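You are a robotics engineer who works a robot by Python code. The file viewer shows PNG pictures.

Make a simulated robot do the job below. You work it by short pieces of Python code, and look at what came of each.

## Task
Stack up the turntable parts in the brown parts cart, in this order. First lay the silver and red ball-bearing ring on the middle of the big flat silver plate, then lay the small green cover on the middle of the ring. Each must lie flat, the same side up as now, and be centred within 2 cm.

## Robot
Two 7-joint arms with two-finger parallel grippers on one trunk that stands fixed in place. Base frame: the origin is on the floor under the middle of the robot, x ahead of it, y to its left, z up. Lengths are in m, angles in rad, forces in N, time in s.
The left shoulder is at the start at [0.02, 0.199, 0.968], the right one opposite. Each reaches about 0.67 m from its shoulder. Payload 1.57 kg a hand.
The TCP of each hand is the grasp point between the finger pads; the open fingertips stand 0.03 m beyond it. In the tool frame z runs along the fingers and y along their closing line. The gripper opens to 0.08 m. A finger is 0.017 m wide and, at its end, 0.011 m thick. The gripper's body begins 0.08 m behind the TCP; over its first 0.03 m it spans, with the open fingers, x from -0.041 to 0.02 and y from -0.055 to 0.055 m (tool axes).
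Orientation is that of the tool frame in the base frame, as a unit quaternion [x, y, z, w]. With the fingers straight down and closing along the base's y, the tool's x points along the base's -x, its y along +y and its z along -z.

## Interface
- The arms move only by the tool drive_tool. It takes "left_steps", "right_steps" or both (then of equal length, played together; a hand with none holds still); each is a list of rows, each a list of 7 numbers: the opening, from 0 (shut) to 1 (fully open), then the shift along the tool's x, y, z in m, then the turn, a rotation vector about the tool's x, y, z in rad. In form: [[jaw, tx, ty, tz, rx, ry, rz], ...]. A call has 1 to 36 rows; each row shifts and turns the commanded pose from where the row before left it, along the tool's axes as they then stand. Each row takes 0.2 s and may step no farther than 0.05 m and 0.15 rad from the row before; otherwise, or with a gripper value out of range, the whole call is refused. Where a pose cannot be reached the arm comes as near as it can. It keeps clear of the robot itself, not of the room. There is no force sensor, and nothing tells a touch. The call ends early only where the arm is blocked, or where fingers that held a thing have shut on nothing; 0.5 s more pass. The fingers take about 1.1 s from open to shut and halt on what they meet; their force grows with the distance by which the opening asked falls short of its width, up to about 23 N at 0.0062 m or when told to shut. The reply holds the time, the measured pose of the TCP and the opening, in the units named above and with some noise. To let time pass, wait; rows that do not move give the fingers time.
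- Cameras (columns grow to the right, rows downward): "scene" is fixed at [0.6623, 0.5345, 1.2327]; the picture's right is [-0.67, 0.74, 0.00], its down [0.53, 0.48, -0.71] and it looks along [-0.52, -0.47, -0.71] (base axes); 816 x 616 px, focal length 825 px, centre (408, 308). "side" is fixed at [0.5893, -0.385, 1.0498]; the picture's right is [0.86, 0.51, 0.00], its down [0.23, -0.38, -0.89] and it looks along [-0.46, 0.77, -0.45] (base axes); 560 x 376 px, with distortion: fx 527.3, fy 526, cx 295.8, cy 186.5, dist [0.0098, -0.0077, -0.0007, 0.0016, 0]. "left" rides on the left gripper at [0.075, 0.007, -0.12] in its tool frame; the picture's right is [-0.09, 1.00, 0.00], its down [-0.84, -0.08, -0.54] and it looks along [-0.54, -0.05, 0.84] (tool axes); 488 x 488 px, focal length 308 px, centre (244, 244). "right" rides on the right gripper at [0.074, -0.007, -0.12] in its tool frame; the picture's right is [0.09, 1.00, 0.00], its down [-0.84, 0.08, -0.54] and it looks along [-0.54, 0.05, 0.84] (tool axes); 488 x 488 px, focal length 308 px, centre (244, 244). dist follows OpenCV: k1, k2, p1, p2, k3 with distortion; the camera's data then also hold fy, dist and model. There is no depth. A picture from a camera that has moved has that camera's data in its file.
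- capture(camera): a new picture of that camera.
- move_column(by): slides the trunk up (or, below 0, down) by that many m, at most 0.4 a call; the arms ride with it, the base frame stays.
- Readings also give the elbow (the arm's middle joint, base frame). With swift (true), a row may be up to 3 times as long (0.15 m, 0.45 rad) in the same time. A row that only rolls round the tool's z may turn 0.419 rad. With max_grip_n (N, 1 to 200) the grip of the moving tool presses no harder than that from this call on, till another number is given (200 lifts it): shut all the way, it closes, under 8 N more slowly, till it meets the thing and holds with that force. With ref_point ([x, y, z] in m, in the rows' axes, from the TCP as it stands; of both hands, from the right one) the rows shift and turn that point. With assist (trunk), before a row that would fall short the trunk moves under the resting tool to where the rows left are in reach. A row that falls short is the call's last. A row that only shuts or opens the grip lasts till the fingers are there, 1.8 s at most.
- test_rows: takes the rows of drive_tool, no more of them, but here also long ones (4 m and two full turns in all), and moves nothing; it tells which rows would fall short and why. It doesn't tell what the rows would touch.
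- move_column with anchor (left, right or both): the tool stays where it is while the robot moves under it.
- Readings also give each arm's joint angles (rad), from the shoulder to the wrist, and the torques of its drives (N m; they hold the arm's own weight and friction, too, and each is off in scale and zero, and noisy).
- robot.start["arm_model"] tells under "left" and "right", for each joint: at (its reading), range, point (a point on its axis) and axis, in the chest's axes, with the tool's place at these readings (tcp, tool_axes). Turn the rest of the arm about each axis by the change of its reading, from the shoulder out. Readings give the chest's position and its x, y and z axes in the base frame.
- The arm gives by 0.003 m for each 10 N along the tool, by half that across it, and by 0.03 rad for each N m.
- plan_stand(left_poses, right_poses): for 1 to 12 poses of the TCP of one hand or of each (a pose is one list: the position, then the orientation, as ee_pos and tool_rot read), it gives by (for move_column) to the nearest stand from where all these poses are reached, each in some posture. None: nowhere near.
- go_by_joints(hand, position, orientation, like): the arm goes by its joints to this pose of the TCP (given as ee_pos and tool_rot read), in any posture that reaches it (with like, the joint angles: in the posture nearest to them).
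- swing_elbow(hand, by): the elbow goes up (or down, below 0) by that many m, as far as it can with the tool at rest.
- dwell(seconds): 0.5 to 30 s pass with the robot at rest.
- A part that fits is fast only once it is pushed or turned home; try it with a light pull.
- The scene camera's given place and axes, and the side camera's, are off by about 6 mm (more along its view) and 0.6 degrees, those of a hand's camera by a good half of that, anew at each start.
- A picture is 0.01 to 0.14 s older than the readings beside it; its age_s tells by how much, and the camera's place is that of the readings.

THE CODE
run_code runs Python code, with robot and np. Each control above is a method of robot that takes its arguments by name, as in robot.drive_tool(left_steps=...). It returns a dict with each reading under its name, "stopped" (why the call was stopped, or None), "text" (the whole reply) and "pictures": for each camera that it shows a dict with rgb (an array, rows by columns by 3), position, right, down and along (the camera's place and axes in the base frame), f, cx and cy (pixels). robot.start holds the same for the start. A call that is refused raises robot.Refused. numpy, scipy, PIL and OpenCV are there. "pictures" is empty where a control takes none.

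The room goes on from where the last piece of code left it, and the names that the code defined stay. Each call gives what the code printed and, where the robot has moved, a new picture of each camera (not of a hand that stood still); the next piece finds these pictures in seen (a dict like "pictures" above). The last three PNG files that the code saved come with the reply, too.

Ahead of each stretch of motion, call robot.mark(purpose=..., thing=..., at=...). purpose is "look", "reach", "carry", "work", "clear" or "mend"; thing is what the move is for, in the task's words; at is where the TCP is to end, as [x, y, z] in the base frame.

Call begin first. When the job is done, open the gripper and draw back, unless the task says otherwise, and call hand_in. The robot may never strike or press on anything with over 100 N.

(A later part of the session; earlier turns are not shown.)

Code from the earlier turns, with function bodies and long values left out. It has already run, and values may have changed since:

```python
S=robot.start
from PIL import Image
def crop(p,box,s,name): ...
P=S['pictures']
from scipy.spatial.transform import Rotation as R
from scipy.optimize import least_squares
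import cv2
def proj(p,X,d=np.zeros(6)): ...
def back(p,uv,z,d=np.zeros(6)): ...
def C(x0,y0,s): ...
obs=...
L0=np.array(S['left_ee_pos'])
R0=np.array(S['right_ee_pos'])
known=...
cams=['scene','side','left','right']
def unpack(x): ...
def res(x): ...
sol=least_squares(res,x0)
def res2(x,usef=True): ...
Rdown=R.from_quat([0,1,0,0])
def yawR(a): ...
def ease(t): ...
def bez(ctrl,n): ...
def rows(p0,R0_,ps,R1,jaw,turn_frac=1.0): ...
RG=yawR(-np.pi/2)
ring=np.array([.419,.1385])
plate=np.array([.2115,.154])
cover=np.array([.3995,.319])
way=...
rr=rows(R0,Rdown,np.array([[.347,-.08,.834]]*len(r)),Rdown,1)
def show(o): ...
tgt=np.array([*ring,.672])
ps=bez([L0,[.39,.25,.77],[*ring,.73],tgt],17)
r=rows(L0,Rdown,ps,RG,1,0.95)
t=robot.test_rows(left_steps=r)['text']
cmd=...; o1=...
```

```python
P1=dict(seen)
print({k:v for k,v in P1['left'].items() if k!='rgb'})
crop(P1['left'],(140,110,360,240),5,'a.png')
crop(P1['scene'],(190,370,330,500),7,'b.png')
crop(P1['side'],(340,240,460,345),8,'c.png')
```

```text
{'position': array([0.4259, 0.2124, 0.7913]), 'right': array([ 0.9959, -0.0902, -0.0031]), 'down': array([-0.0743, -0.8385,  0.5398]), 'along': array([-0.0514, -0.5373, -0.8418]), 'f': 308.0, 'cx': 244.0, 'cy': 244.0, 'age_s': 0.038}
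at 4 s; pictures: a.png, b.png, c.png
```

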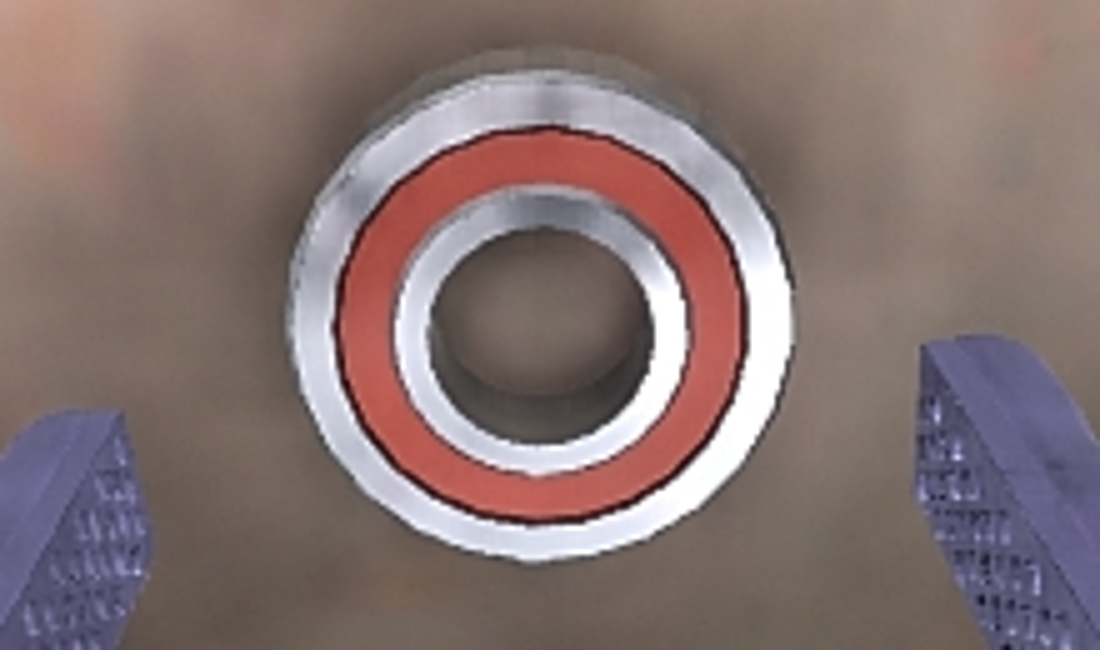

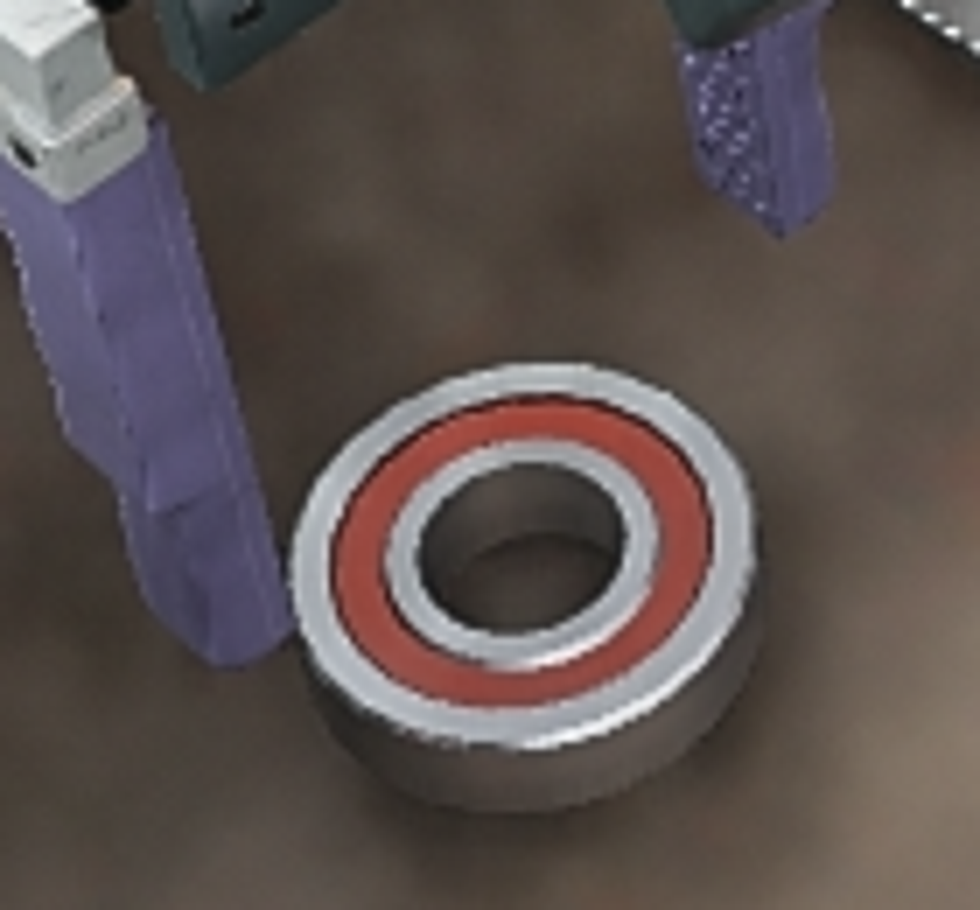

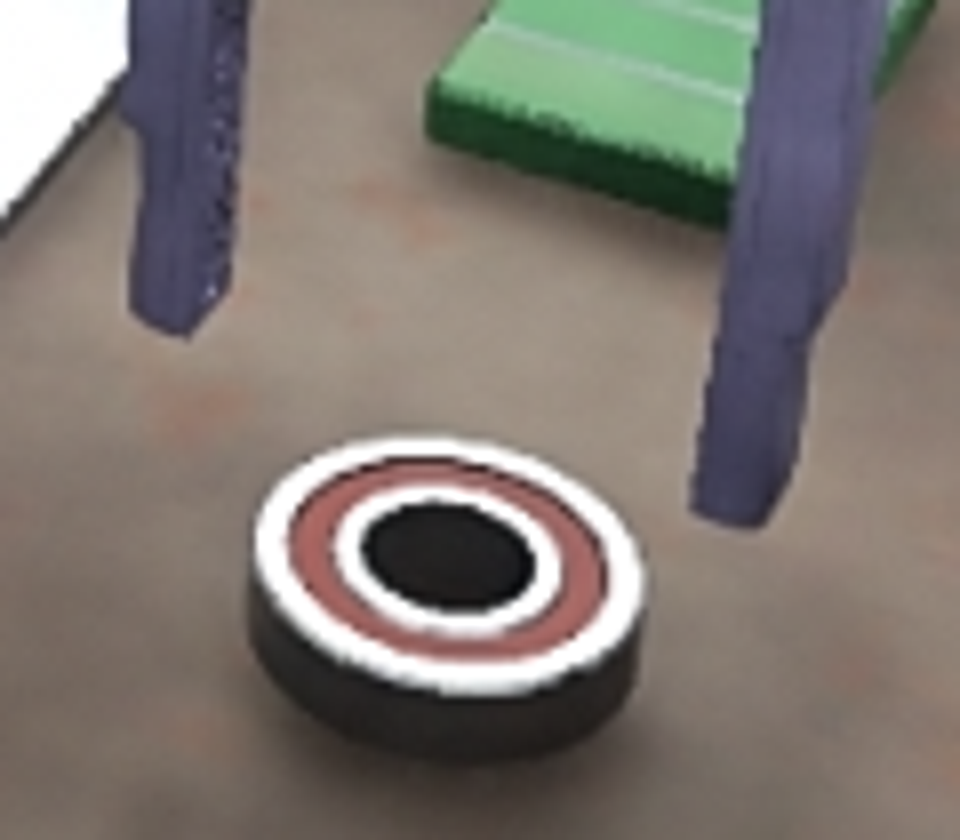

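```python
l1,s1,d1=C(140,110,5),C(190,370,7),C(340,240,8)
OBS=[(n,c,P[c],uv) for n,c,uv in obs]+[('ring','left',P1['left'],l1(541,338)),('A','left',P1['left'],(144.5,326))]
L1=np.array(o1['left_ee_pos']);RL1=R.from_quat(o1['left_tool_rot'])
# fingertip corners: (tcp, rot, sx, sy) in tool axes
KN=[]
for X,c,uv in known:
    T=L0 if np.linalg.norm(X-L0)<.1 else R0
    t_=Rdown.inv().apply(X-T); KN.append((T,Rdown,np.sign(t_[0]),np.sign(t_[1]),c,P[c],uv))
KN+=[(L1,RL1,1,-1,'scene',P1['scene'],s1(780,240)),(L1,RL1,-1,-1,'scene',P1['scene'],s1(708,185)),(L1,RL1,1,1,'scene',P1['scene'],s1(293,634)),
(L1,RL1,-1,-1,'side',P1['side'],d1(188,341)),(L1,RL1,1,-1,'side',P1['side'],d1(231,290)),(L1,RL1,-1,1,'side',P1['side'],d1(688,513)),
(L1,RL1,-1,1,'left',P1['left'],l1(914,492))]
def res3(x,sl=0.002):
    D,pts=unpack(x); r=[]
    for n,c,p,uv in OBS: r+=list((proj(p,pts[n],D[c])-uv)/(0.6 if c in('scene','side') else 1.0))
    for T,Rr,sx,sy,c,p,uv in KN: r+=list((proj(p,T+Rr.apply([sx*.008+x[-2],sy*.04,.03+x[-1]]),D[c])-uv)/(2 if c in('left','right') else 1.0))
    for c in cams:
        s=1 if c in('scene','side') else 0.6
        r+=list(D[c][:3]/(np.array([.004,.004,.008])*s))+list(D[c][3:]/(0.007*s))
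    return np.array(r+[x[-1]/sl,x[-2]/0.002])
s3=least_squares(res3,np.r_[sol.x,0,0]); D,pts=unpack(s3.x)
print(s3.cost,D,s3.x[24:],np.sqrt(np.diag(np.linalg.inv(s3.jac.T@s3.jac)))[24:],sep='\n')
print(res3(s3.x).round(1))
zt=pts['ring'][2]
print([np.linalg.norm(back(P1['left'],np.array(u),zt,D['left'])-pts['ring']).round(4) for u in[l1(286,320),l1(796,320),l1(545,67),l1(535,563)]])
th=np.linspace(0,2*np.pi,200)
rb=np.mean([np.linalg.norm(back(P1['left'],np.array(u),zt,D['left'])-pts['ring']) for u in[l1(430,335),l1(653,335),l1(541,227),l1(540,444)]]);print(rb)
for h in(0,.012,.014,.016,.018):
    X=pts['ring']+np.c_[rb*np.cos(th),rb*np.sin(th),-h+0*th]
    print(h,(proj(P1['left'],X,D['left'])[:,1].max()-110)*5,(proj(P1['scene'],X,D['scene'])[:,1].min()-370)*7)
```

```text
21.91774433976863
{'scene': array([ 0.0002, -0.0034, -0.0068, -0.0043, -0.0015,  0.0007]), 'side': array([-0.0029, -0.0016,  0.0072, -0.0019,  0.0039,  0.0052]), 'left': array([-0.0008,  0.0037,  0.0062,  0.0035,  0.0003,  0.0018]), 'right': array([0.0018, 0.002 , 0.0089, 0.0018, 0.0003, 0.002 ])}
[0.2142 0.1535 0.6008 0.0331 0.0994 0.1491 0.4205 0.139  0.611  0.4009 0.3187 0.609  0.0013 0.0332 0.0252 0.0006 0.001 ]
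[0.0008 0.0006 0.0018 0.0025 0.0005 0.0004 0.0005 0.0006 0.0017 0.0005 0.0005 0.0017 0.0048 0.0002 0.0002 0.0004 0.0015]
[-0.1  0.7 -0.6  0.3  0.2 -0.7  0.8  0.3 -0.7 -0.6  0.3  0.3  0.4 -0.2  0.3 -0.1  0.4  0.1 -0.2  0.2  0.4  0.3  0.1 -0.1 -0.1  0.2  0.5 -0.2 -0.8
  0.7  0.4 -0.2  0.2 -0.5 -0.4  1.5  0.4 -0.3 -0.   0.9  0.4 -0.6 -0.1  0.2  0.4 -0.5  0.   0.5 -0.2 -0.3  0.5  0.2 -0.3 -0.2 -0.2 -0.4  0.  -0.4
 -0.6  0.  -0.6 -0.1 -0.1  0.4  0.3  0.1  0.2  0.3  0.3  0.4 -0.   0.1  0.2  0.2 -0.3 -0.   0.3  0.2  0.2  0.6 -0.  -0.5 -0.8  0.3 -0.5 -0.4 -0.8
 -0.   0.2 -0.3  0.1 -0.5 -0.  -0.5 -0.  -0.  -1.  -0.   0.7  0.5 -0.8  0.7 -2.3 -0.6  0.6 -1.4  1.   0.   0.7 -0.1  0.1 -0.4  0.3  0.2  0.  -0.8
 -0.8 -0.6 -0.2  0.1 -0.7 -0.4  0.9 -0.3  0.6  0.7 -0.3  1.5  1.3  0.8  0.1  0.4  0.8  0.8  1.9  0.4  0.1  0.5  0.5  0.3]
[np.float64(0.0308), np.float64(0.0303), np.float64(0.0312), np.float64(0.0306)]
0.013505497944148133
0 443.1555267090772 466.0786322426965
0.012 404.91680629457744 519.3292484469905
0.014 398.9106844575666 528.0918737876764
0.016 393.00257475954055 536.8228273568648
0.018 387.1900974705743 545.5222805572232
at 4 s; pictures: none, as the robot has not moved
```

```python
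tgt=np.array([.4205,.1393,.629])
r=rows(cmd,RG,bez([cmd,[*tgt[:2],.655],tgt],5),RG,1)+[[0,0,0,0,0,0,0]]
robot.mark(purpose='reach',thing='silver and red ball-bearing ring',at=tgt.tolist())
o2=robot.drive_tool(left_steps=r); show(o2); cmd=tgt.copy()
P2=o2['pictures']; print(P2.keys())
crop(P2['side'],(340,250,460,355),8,'c.png')
```

```text
{'stopped': None, 't': 6.3, 'left_ee_pos': [0.4192, 0.1389, 0.6279], 'left_tool_rot': [0.706, 0.708, 0.0, 0.0], 'left_width': 0.0611, 'left_joint angles': [1.133, 0.344, -1.311, 1.047, 1.164, -1.452, -0.897], 'left_joint torques': [9.41, -0.1, 2.96, 0.36, 0.02, -0.08, 0.03], 'left_elbow': [0.2348, 0.2556, 0.8749], "left joints allow a turn about the tool's z of": [2.094, -4.538], 'chest position': [-0.0003, 0.0003, 0.9674]}
dict_keys([])
Traceback (most recent call last):
  File "code11", line 7, in <module>
    crop(P2['side'],(340,250,460,355),8,'c.png')
         ~~^^^^^^^^
KeyError: 'side'
at 6 s; pictures: scene, left, side
```

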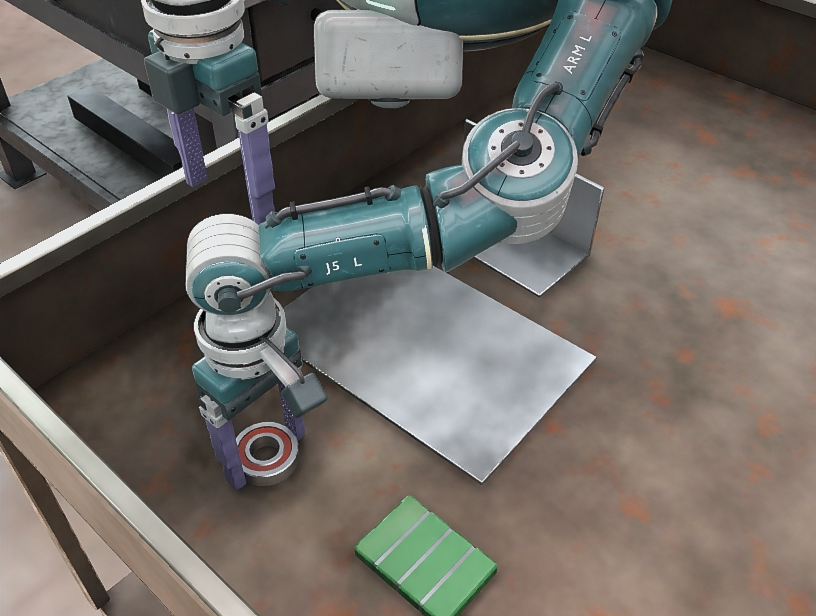

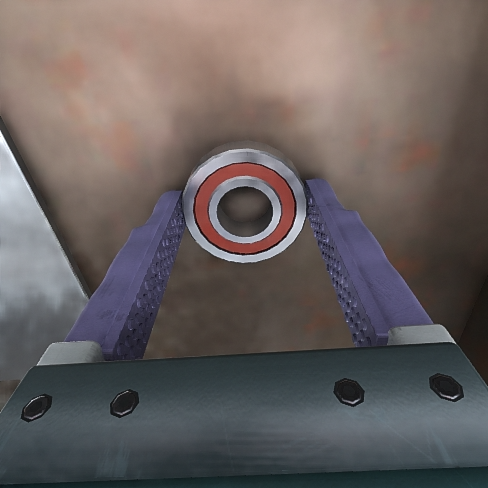

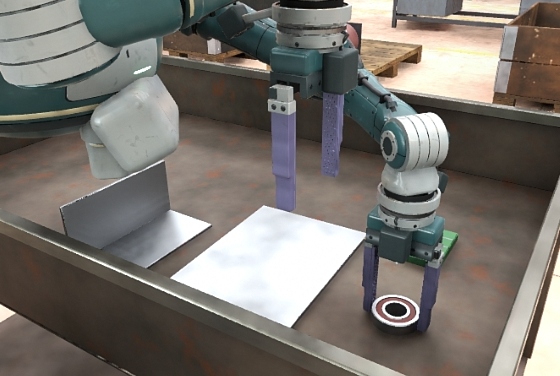

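```python
P2=dict(seen)
plate=np.array([.2138,.1536])
tgt=np.array([*plate,.6338])
ps=bez([cmd,cmd+[0,0,.05],[.40,.19,.675],[.25,.19,.675],tgt+[0,0,.05],tgt+[0,0,.006]],14)
ps=np.r_[ps[:-1],[tgt+[0,0,.004],tgt+[0,0,.001],tgt]]
print(ps)
r=rows(cmd,RG,ps,RG,0)
t=robot.test_rows(left_steps=r)['text']; print(t)
if t.startswith('every row'):
    robot.mark(purpose='carry',thing='silver and red ball-bearing ring',at=tgt.tolist())
    o3=robot.drive_tool(left_steps=r); show(o3); cmd=tgt.copy()
```

```text
[[0.4204 0.1394 0.6328]
 [0.4194 0.1412 0.6431]
 [0.413  0.1476 0.6562]
 [0.3974 0.1571 0.6656]
 [0.3753 0.1653 0.6706]
 [0.3497 0.1708 0.6733]
 [0.3224 0.1737 0.6745]
 [0.2949 0.1738 0.6746]
 [0.2687 0.1714 0.6735]
 [0.2452 0.1668 0.6706]
 [0.2265 0.1607 0.6645]
 [0.2162 0.1554 0.6537]
 [0.2139 0.1537 0.6436]
 [0.2138 0.1536 0.6378]
 [0.2138 0.1536 0.6348]
 [0.2138 0.1536 0.6338]]
every row is in reach
{'stopped': None, 't': 9.8, 'left_ee_pos': [0.2132, 0.1526, 0.6345], 'left_tool_rot': [0.706, 0.708, 0.0, 0.0], 'left_width': 0.0611, 'left_joint angles': [0.853, 0.878, -1.403, 2.314, 0.974, -1.581, -0.175], 'left_joint torques': [4.55, 0.94, 2.31, 0.89, -0.08, -0.12, 0.05], 'left_elbow': [0.1521, 0.3665, 0.8583], "left joints allow a turn about the tool's z of": [2.967, -3.491], 'chest position': [-0.0007, 0.0, 0.9674]}
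at 10 s; pictures: scene, left, side
```

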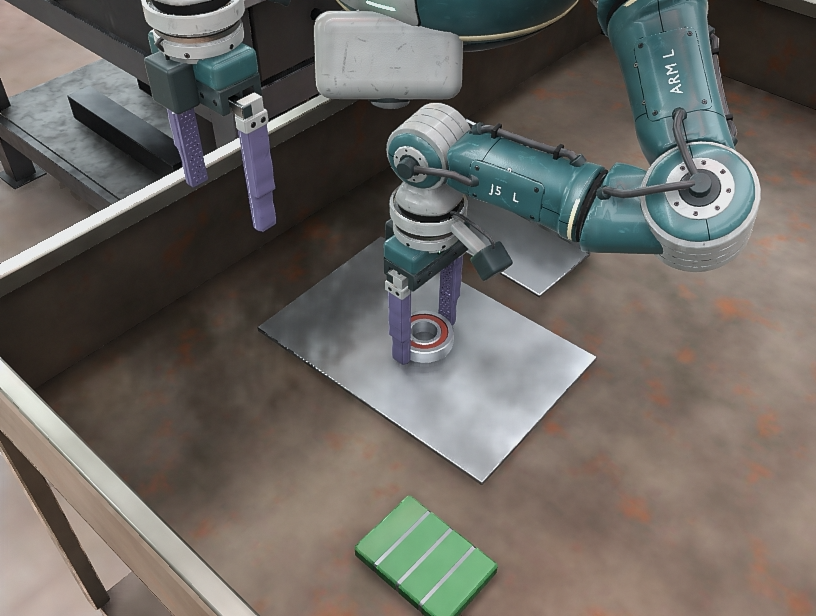

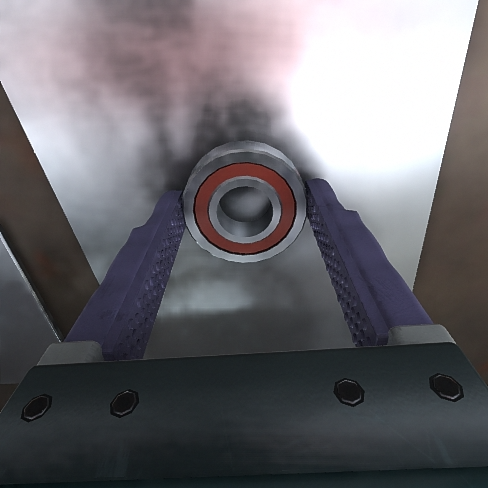

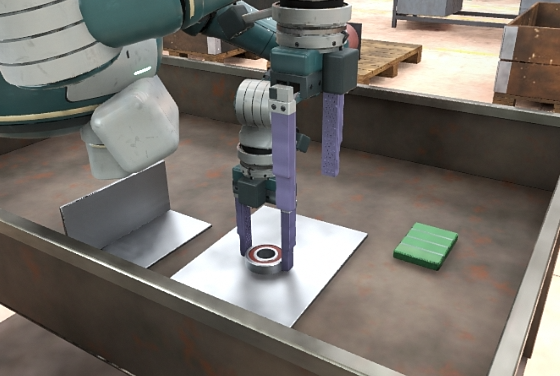

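```python
P3=dict(seen)
def redmask(p,box):
    im=p['rgb'].astype(float); m=(im[...,0]>1.45*im[...,1])&(im[...,0]>1.45*im[...,2])&(im[...,0]>70)
    M=np.zeros_like(m); M[box[1]:box[3],box[0]:box[2]]=True
    return m&M
def overlay(p,c,curves,box,s,name):
    im=np.array(Image.fromarray(p['rgb']).crop(box).resize(((box[2]-box[0])*s,(box[3]-box[1])*s),Image.BICUBIC))
    for X in curves:
        for u in np.atleast_2d((proj(p,X,D[c])-box[:2])*s): cv2.circle(im,(int(u[0]),int(u[1])),2,(255,255,0),-1)
    Image.fromarray(im).save(name)
def circ(c,r,n=48):
    th=np.linspace(0,2*np.pi,n,endpoint=False); return np.array(c)+np.c_[r*np.cos(th),r*np.sin(th),0*th]
cc=np.array([*plate,.6008+.015])
cv=[circ(cc,.031),circ(cc,.0135),circ(cc-[0,0,.015],.031)]
overlay(P3['scene'],'scene',cv,(380,295,470,375),10,'a.png')
overlay(P3['side'],'side',cv,(230,230,305,290),12,'b.png')
cv=[circ(pts['ring'],.031),circ(pts['ring'],.0135),circ(pts['ring']-[0,0,.015],.031)]
overlay(P2['side'],'side',cv,(355,280,440,345),12,'c.png')
def fk(q,h='left'):
    m=S['arm_model'][h]; X=np.array(m['tcp'])
    for j in range(6,-1,-1):
        X=R.from_rotvec(np.array(m['axis'][j])*(q[j]-m['at'][j])).apply(X-m['point'][j])+m['point'][j]
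    return X
for o in(o1,o2,o3): print(fk(o['left_joint angles'])+o['chest position'],o['left_ee_pos'])
```

```text
[0.4181 0.1378 0.6717] [0.4189, 0.1379, 0.6735]
[0.4199 0.1389 0.6281] [0.4192, 0.1389, 0.6279]
[0.2125 0.153  0.6345] [0.2132, 0.1526, 0.6345]
at 10 s; pictures: a.png, b.png, c.png
```

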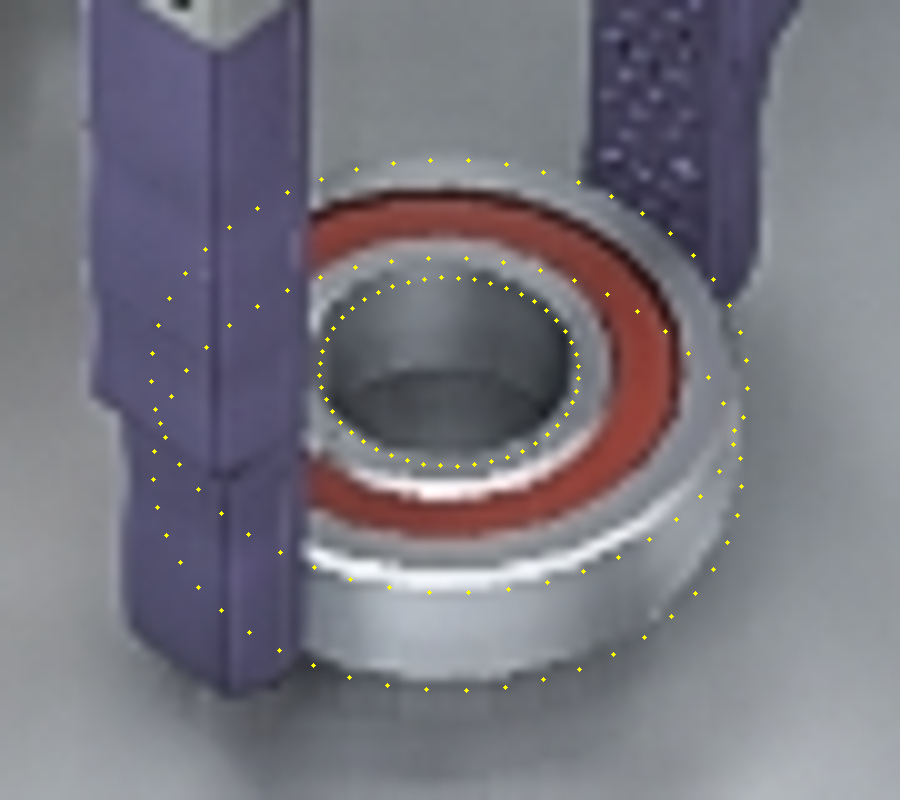

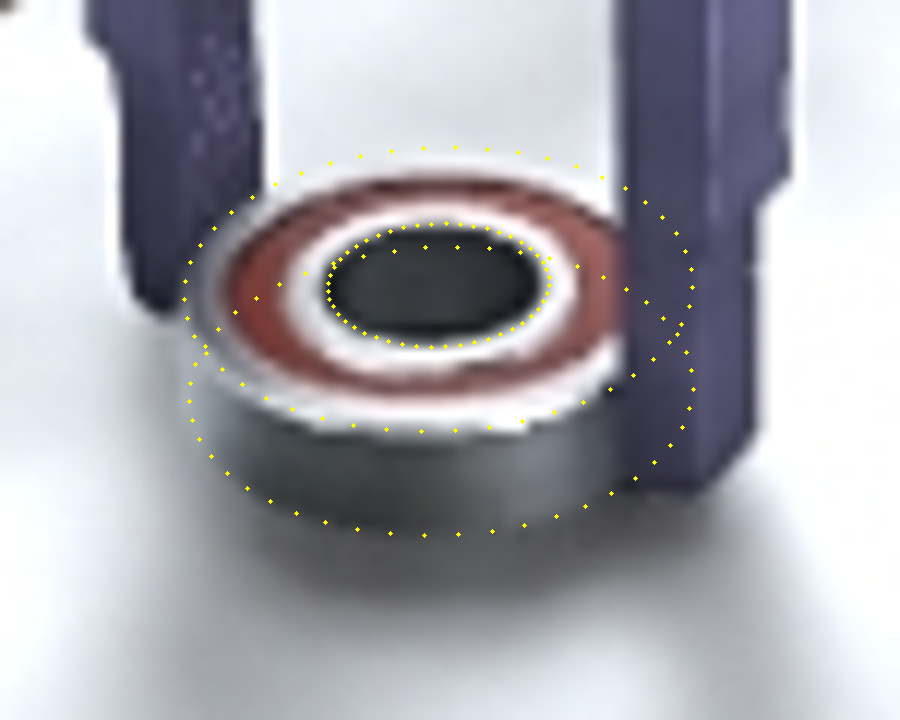

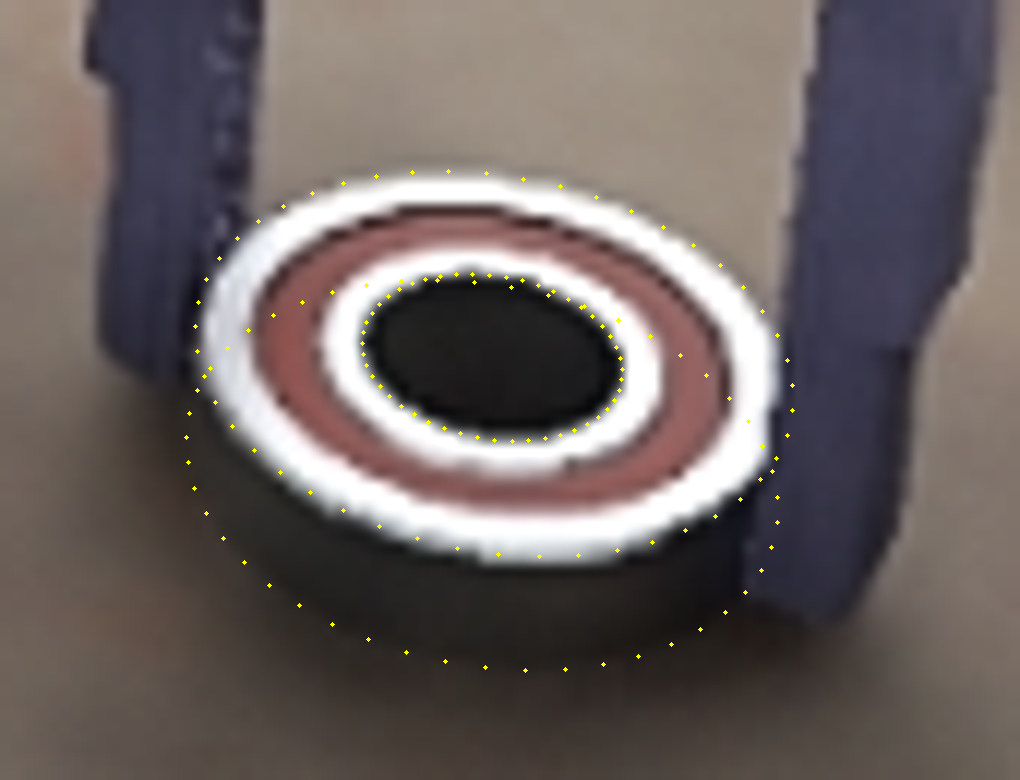

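```python
tgt=cmd+[0,0,-.0015]
robot.mark(purpose='carry',thing='silver and red ball-bearing ring',at=tgt.tolist())
o=robot.drive_tool(left_steps=rows(cmd,RG,np.array([tgt]),RG,0)+[[1,0,0,0,0,0,0]]); show(o); cmd=tgt.copy(); o3b=o
cover=np.array([.4009,.3190])
tgt=np.array([*cover,.662])
ps=bez([cmd,cmd+[0,0,.06],cmd+[0,.02,.075],tgt+[-.03,-.01,.045],tgt+[0,0,.03],tgt],14)
print(ps)
r=rows(cmd,RG,ps,RG,1)
t=robot.test_rows(left_steps=r)['text']; print(t)
if t.startswith('every row') and o['left_width']>.077:
    robot.mark(purpose='reach',thing='small green cover',at=[*map(float,cover),.629])
    o4=robot.drive_tool(left_steps=r); show(o4); cmd=tgt.copy()
```

```text
{'stopped': None, 't': 10.8, 'left_ee_pos': [0.2112, 0.1518, 0.6325], 'left_tool_rot': [0.706, 0.708, 0.0, 0.0], 'left_width': 0.0794, 'left_joint angles': [0.846, 0.876, -1.407, 2.309, 0.965, -1.574, -0.176], 'left_joint torques': [5.04, 1.26, 2.84, 1.38, -0.31, 0.14, 0.04], 'left_elbow': [0.1525, 0.3662, 0.8568], "left joints allow a turn about the tool's z of": [2.967, -3.491], 'chest position': [-0.0007, 0.0001, 0.9672]}
[[0.2138 0.1536 0.6367]
 [0.2141 0.1545 0.649 ]
 [0.2175 0.1598 0.6667]
 [0.2292 0.1737 0.6823]
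 [0.2477 0.1928 0.6915]
 [0.2697 0.2139 0.6964]
 [0.2935 0.2354 0.6986]
 [0.3178 0.2565 0.6986]
 [0.3415 0.2761 0.6967]
 [0.3635 0.2934 0.6929]
 [0.3823 0.3073 0.6868]
 [0.3958 0.3162 0.6772]
 [0.4006 0.3189 0.6664]
 [0.4009 0.319  0.662 ]]
every row is in reach
{'stopped': None, 't': 14.0, 'left_ee_pos': [0.4008, 0.3175, 0.6617], 'left_tool_rot': [0.706, 0.708, -0.001, 0.001], 'left_width': 0.0798, 'left_joint angles': [1.126, 0.838, -1.223, 1.183, 1.299, -1.468, -1.26], 'left_joint torques': [8.02, 2.07, 3.16, 0.9, -0.11, 0.06, 0.07], 'left_elbow': [0.1837, 0.3587, 0.9043], "left joints allow a turn about the tool's z of": [1.745, -4.363], 'chest position': [0.0001, 0.0004, 0.9693]}
at 14 s; pictures: scene, left, side
```

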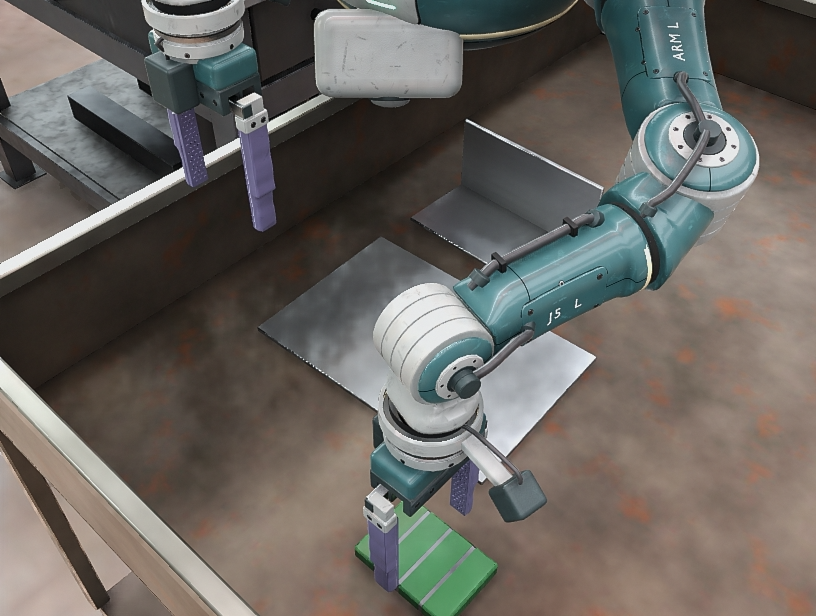

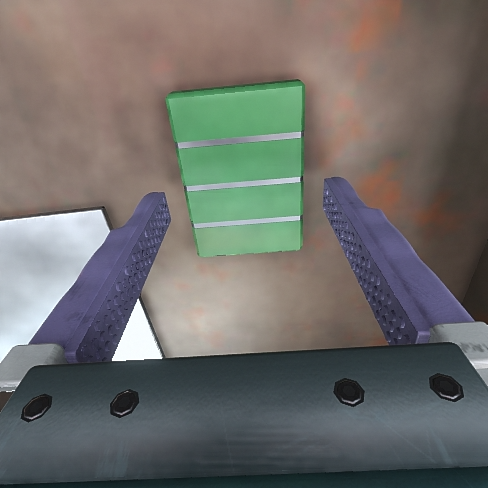

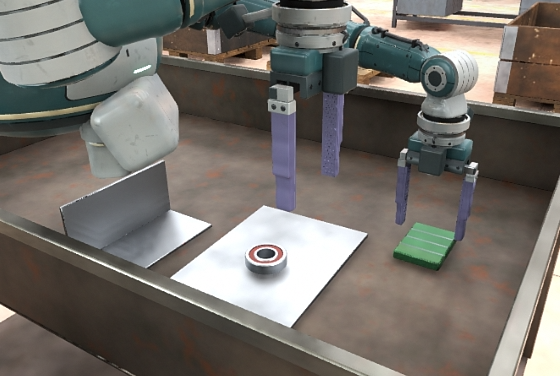

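```python
P4=dict(seen)
def rect(c,hx,hy,a=0,n=14):
    t=np.linspace(-1,1,n); o=np.ones(n)
    Q=np.r_[np.c_[t*hx,o*hy],np.c_[t*hx,-o*hy],np.c_[o*hx,t*hy],np.c_[-o*hx,t*hy]]
    return np.array(c)+R.from_euler('z',a).apply(np.c_[Q,np.zeros(len(Q))])
overlay(P4['left'],'left',[rect([*cover,.607],.035,.05),np.array([[*cover,.609]])],(140,65,350,270),5,'a.png')
overlay(P4['side'],'side',[circ(cc,.031),circ(cc,.0135)],(230,230,305,290),12,'b.png')
print([back(P4['left'],np.array(u),.607,D['left']) for u in[(166,98),(305,85),(302.5,250),(199,257)]])
L4=np.array(o4['left_ee_pos'])
print([back(P4['left'],np.array(u),L4[2]-.031,D['left'])-L4 for u in[l1(122,410),l1(157,550),l1(920,345),l1(914,492)]])
```

```text
[array([0.3657, 0.3664, 0.607 ]), array([0.435 , 0.3661, 0.607 ]), array([0.4352, 0.2678, 0.607 ]), array([0.3657, 0.2682, 0.607 ])]
[array([-0.04  ,  0.0088, -0.031 ]), array([-0.04  , -0.0074, -0.031 ]), array([ 0.0404,  0.0086, -0.031 ]), array([ 0.0406, -0.0076, -0.031 ])]
at 14 s; pictures: a.png, b.png
```

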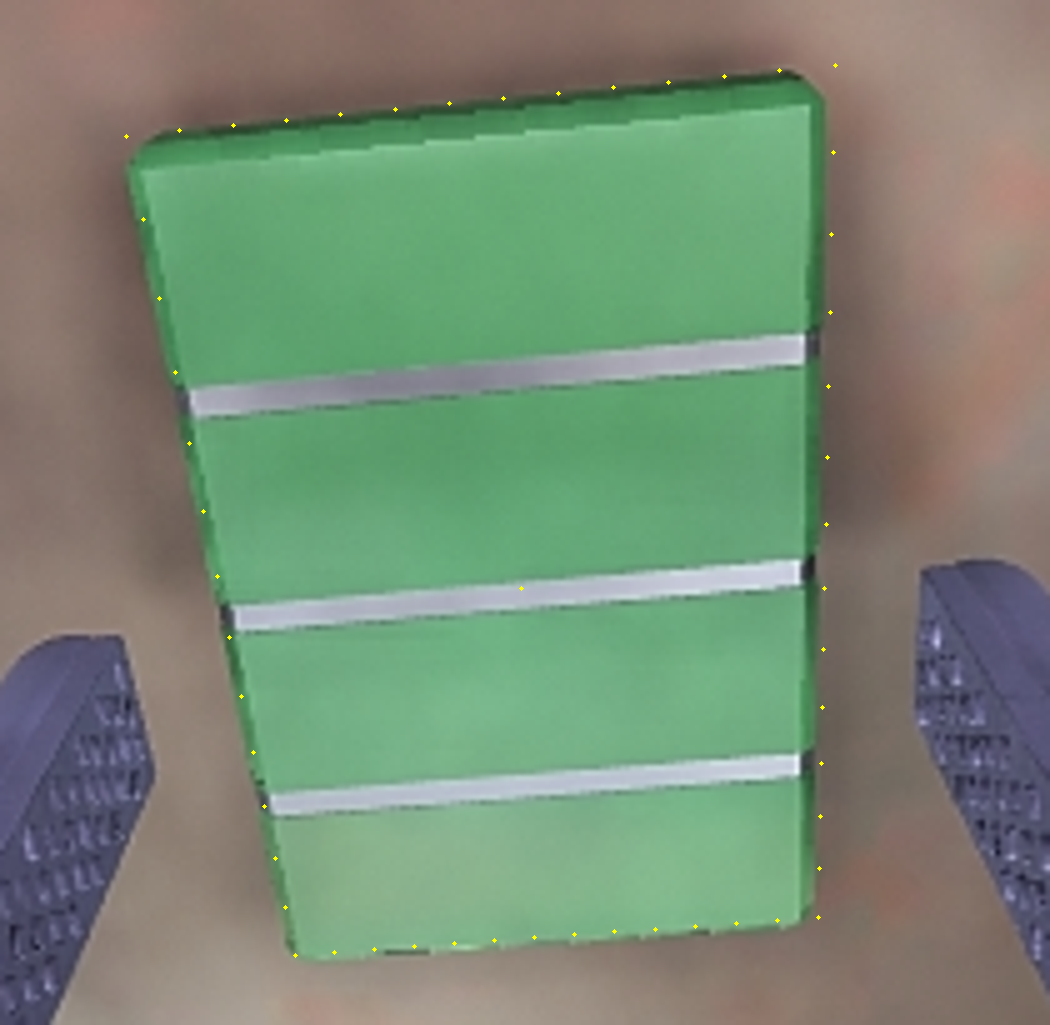

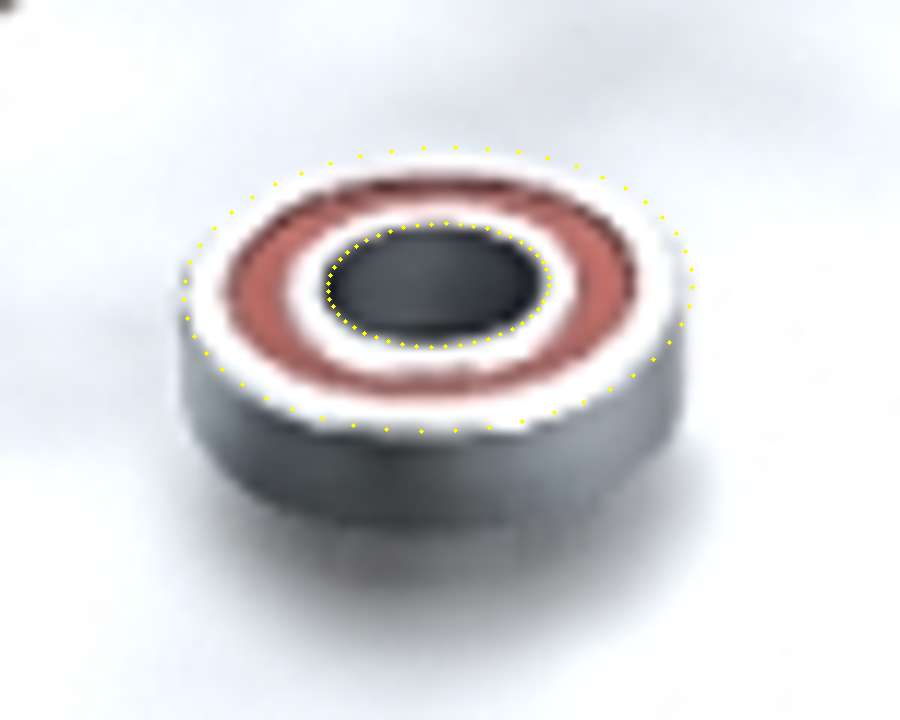

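```python
tgt=np.array([.4008,.3187,.6298])
r=rows(cmd,RG,bez([cmd,tgt],4),RG,1)+[[0,0,0,0,0,0,0]]
robot.mark(purpose='reach',thing='small green cover',at=tgt.tolist())
o5=robot.drive_tool(left_steps=r); show(o5); cmd=tgt.copy()
print(fk(o5['left_joint angles'])+o5['chest position'])
```

```text
{'stopped': None, 't': 16.2, 'left_ee_pos': [0.4006, 0.3176, 0.6285], 'left_tool_rot': [0.706, 0.708, -0.001, 0.0], 'left_width': 0.0697, 'left_joint angles': [1.066, 0.794, -1.232, 1.101, 1.276, -1.388, -1.293], 'left_joint torques': [8.67, 1.76, 2.92, 0.57, -0.03, -0.03, 0.02], 'left_elbow': [0.1846, 0.3523, 0.8876], "left joints allow a turn about the tool's z of": [1.745, -4.363], 'chest position': [0.0001, 0.0004, 0.9693]}
[0.4003 0.3181 0.6291]
at 16 s; pictures: scene, left, side
```

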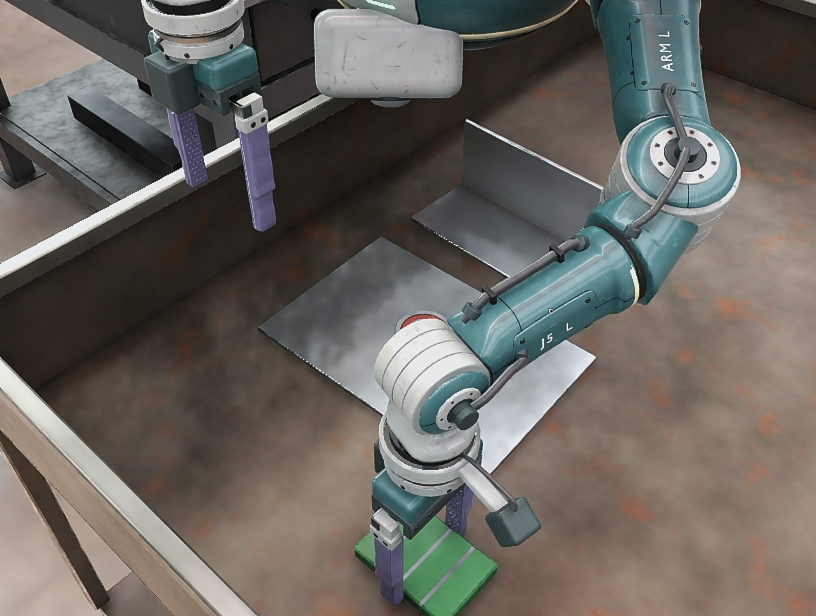

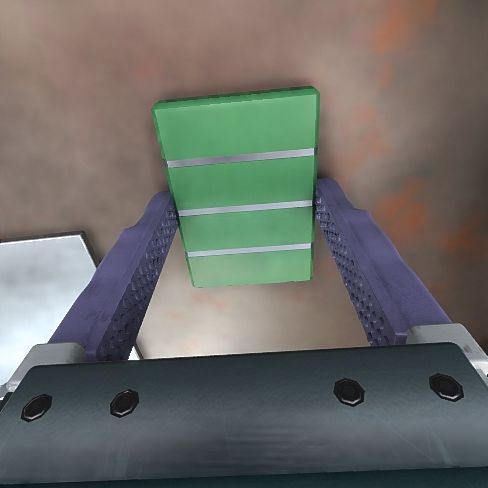

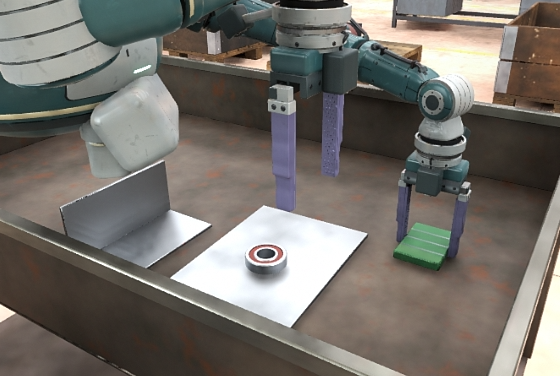

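```python
P5=dict(seen)
tgt=np.array([.2140,.1536,.6485])
ps=bez([cmd,cmd+[0,0,.06],cmd+[-.03,-.02,.07],tgt+[.02,.02,.05],tgt+[0,0,.05],tgt+[0,0,.006]],15)
ps=np.r_[ps[:-1],[tgt+[0,0,.004],tgt+[0,0,.001],tgt]]
r=rows(cmd,RG,ps,RG,0)
t=robot.test_rows(left_steps=r)['text']; print(t)
if t.startswith('every row'):
    robot.mark(purpose='carry',thing='small green cover',at=tgt.tolist())
    o6=robot.drive_tool(left_steps=r); show(o6); cmd=tgt.copy()
    print(fk(o6['left_joint angles'])+o6['chest position'])
    P6={c:robot.capture(camera=c)['pictures'][c] for c in('scene','side')}
    cv=[rect([.2133,.153,.627],.035,.05),circ([.2133,.153,.6008],.031)]
    overlay(P6['scene'],'scene',cv,(360,270,490,380),7,'a.png')
    overlay(P6['side'],'side',cv,(220,215,315,290),10,'b.png')
```

```text
every row is in reach
{'stopped': None, 't': 19.8, 'left_ee_pos': [0.2122, 0.154, 0.652], 'left_tool_rot': [0.706, 0.708, -0.001, 0.0], 'left_width': 0.0697, 'left_joint angles': [0.908, 0.888, -1.395, 2.351, 1.037, -1.607, -0.155], 'left_joint torques': [5.57, 1.66, 2.99, 0.82, -0.4, 0.0, -0.04], 'left_elbow': [0.1581, 0.3669, 0.8637], "left joints allow a turn about the tool's z of": [2.967, -3.491], 'chest position': [-0.0013, -0.0013, 0.9672]}
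[0.2125 0.1517 0.6504]
at 20 s; pictures: scene, left, side, a.png, b.png
```

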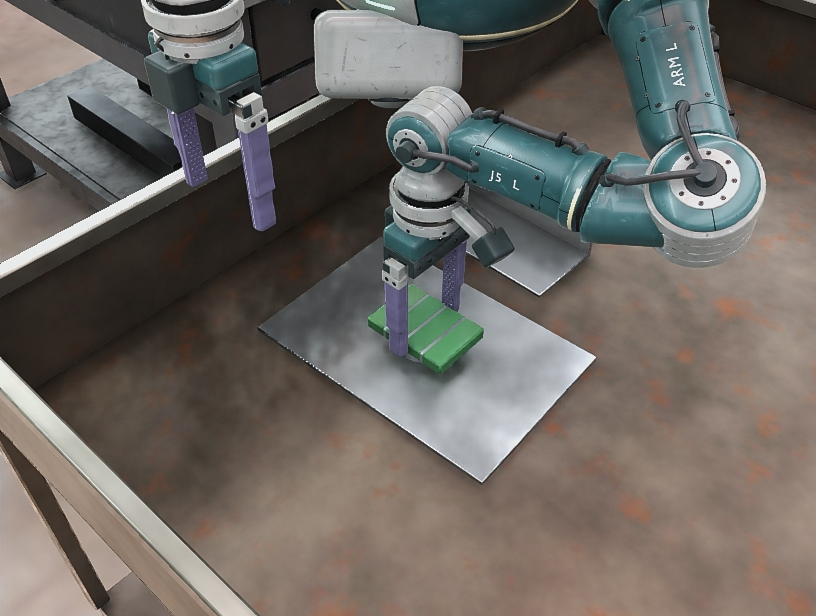

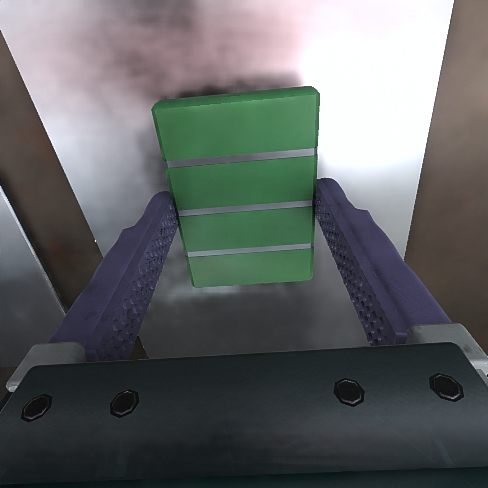

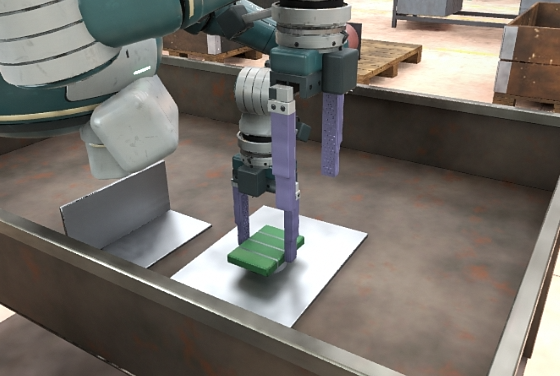

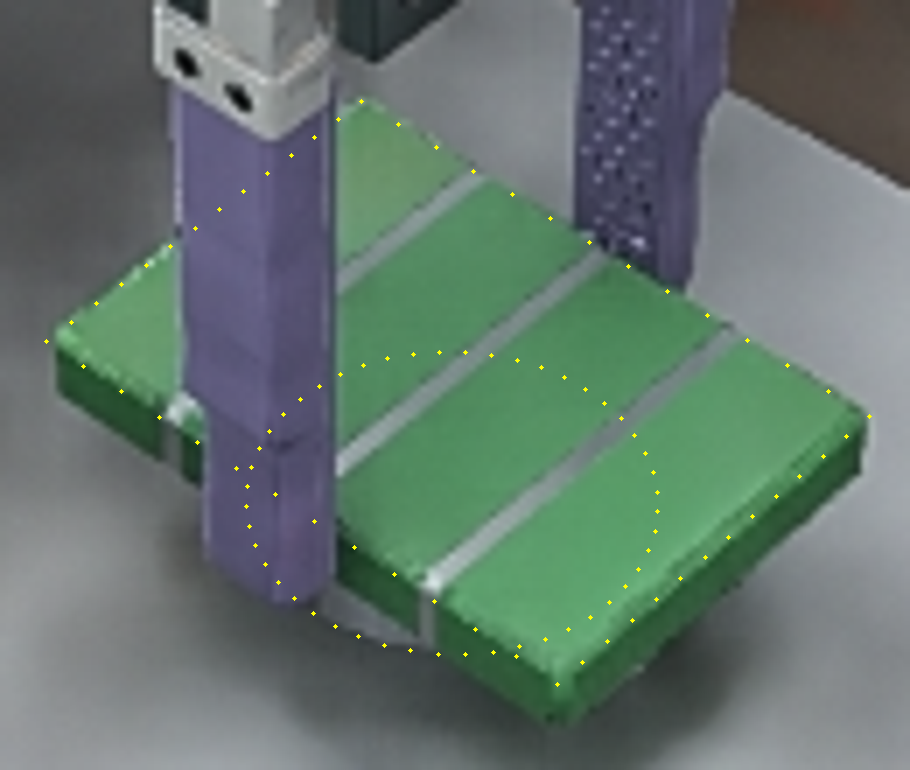

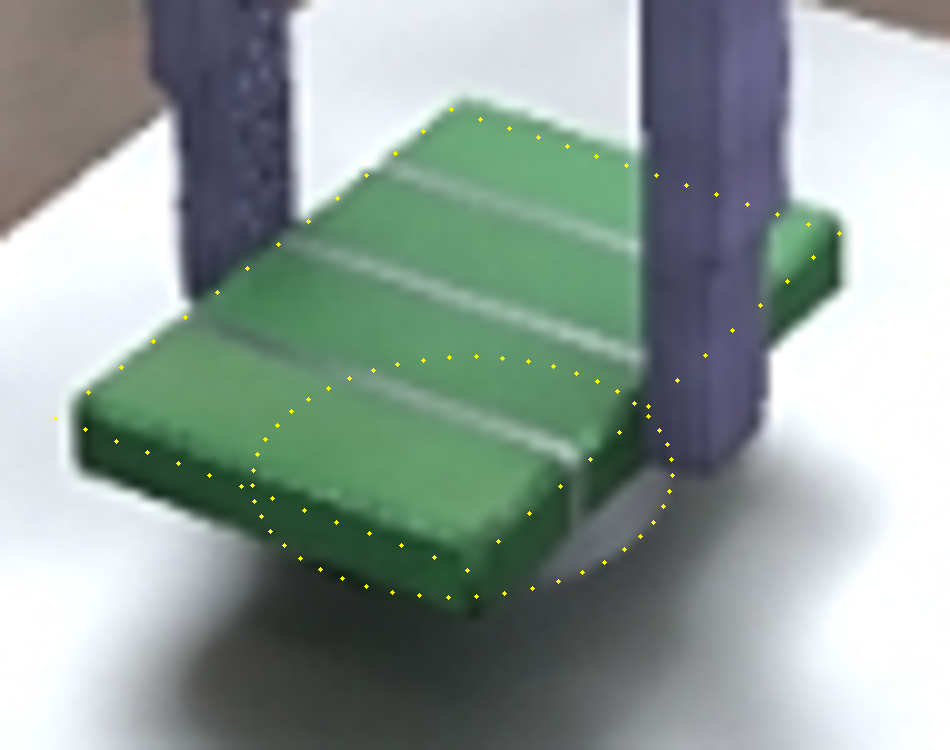

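```python
tgt=cmd+[0,0,-.002]
robot.mark(purpose='carry',thing='small green cover',at=[.213,.153,.649])
o=robot.drive_tool(left_steps=rows(cmd,RG,np.array([tgt]),RG,0)); show(o); cmd=tgt.copy()
tgt=np.array([.235,.28,.755])
r=[[1,0,0,0,0,0,0]]+rows(cmd,RG,bez([cmd,cmd+[0,0,.07],cmd+[0,.03,.10],tgt],10),RG,1)
t=robot.test_rows(left_steps=r)['text']; print(t)
if t.startswith('every row') and not o['stopped']:
    robot.mark(purpose='clear',thing='small green cover',at=tgt.tolist())
    o7=robot.drive_tool(left_steps=r); show(o7); cmd=tgt.copy()
```

```text
{'stopped': None, 't': 20.2, 'left_ee_pos': [0.2122, 0.154, 0.652], 'left_tool_rot': [0.706, 0.708, -0.001, 0.0], 'left_width': 0.0697, 'left_joint angles': [0.908, 0.888, -1.395, 2.349, 1.037, -1.606, -0.155], 'left_joint torques': [4.33, 1.55, 2.06, 0.0, -0.75, -0.26, 0.03], 'left_elbow': [0.1581, 0.3669, 0.8637], "left joints allow a turn about the tool's z of": [2.967, -3.491], 'chest position': [-0.0015, -0.0012, 0.9672]}
every row is in reach
{'stopped': None, 't': 23.2, 'left_ee_pos': [0.2349, 0.2789, 0.7541], 'left_tool_rot': [0.707, 0.707, -0.002, 0.002], 'left_width': 0.08, 'left_joint angles': [1.087, 1.435, -1.079, 2.33, 1.538, -1.623, -0.693], 'left_joint torques': [3.78, 2.52, 3.09, 0.12, -0.12, -0.05, 0.08], 'left_elbow': [0.0761, 0.4356, 0.9557], "left joints allow a turn about the tool's z of": [2.269, -3.665], 'chest position': [-0.0011, -0.0011, 0.967]}
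at 23 s; pictures: scene, left, side
```

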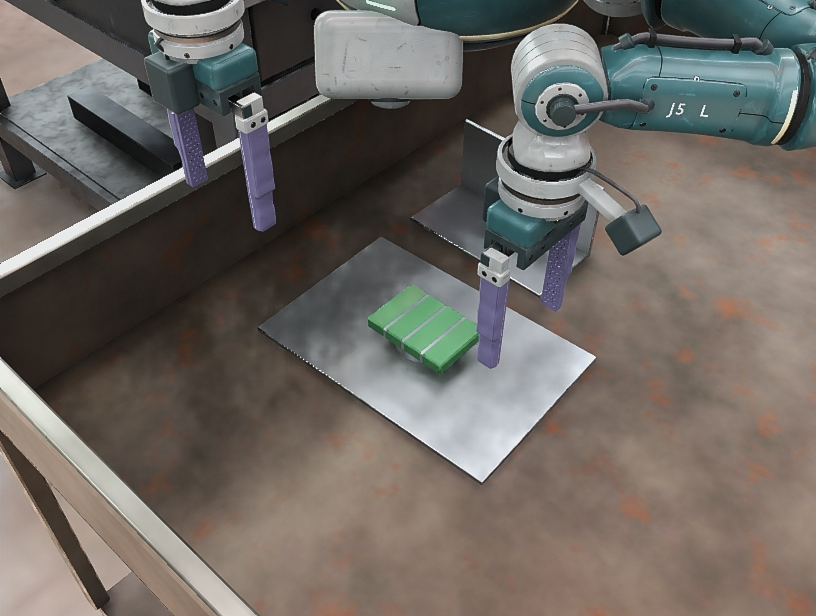

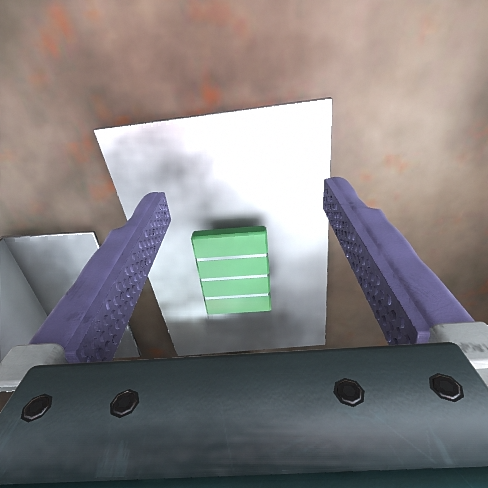

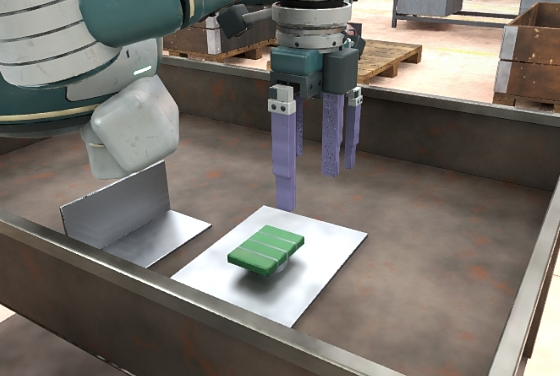

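```python
P7=dict(seen)
cv=[rect([.2133,.1535,.629],.035,.05),circ([.2133,.153,.6008],.031)]
overlay(P7['scene'],'scene',cv,(360,270,490,380),7,'a.png')
overlay(P7['side'],'side',cv,(220,215,315,290),10,'b.png')
pc=np.mean([back(P7['left'],np.array(u),.6008,D['left']) for u in[(94,130),(325,345)]],axis=0)
cc_=np.mean([back(P7['left'],np.array(u),.631,D['left']) for u in[(201,280),(268,276)]],axis=0)
print(pc,cc_)
```

```text
[0.2133 0.1506 0.6008] [0.2132 0.1528 0.631 ]
at 23 s; pictures: a.png, b.png
```

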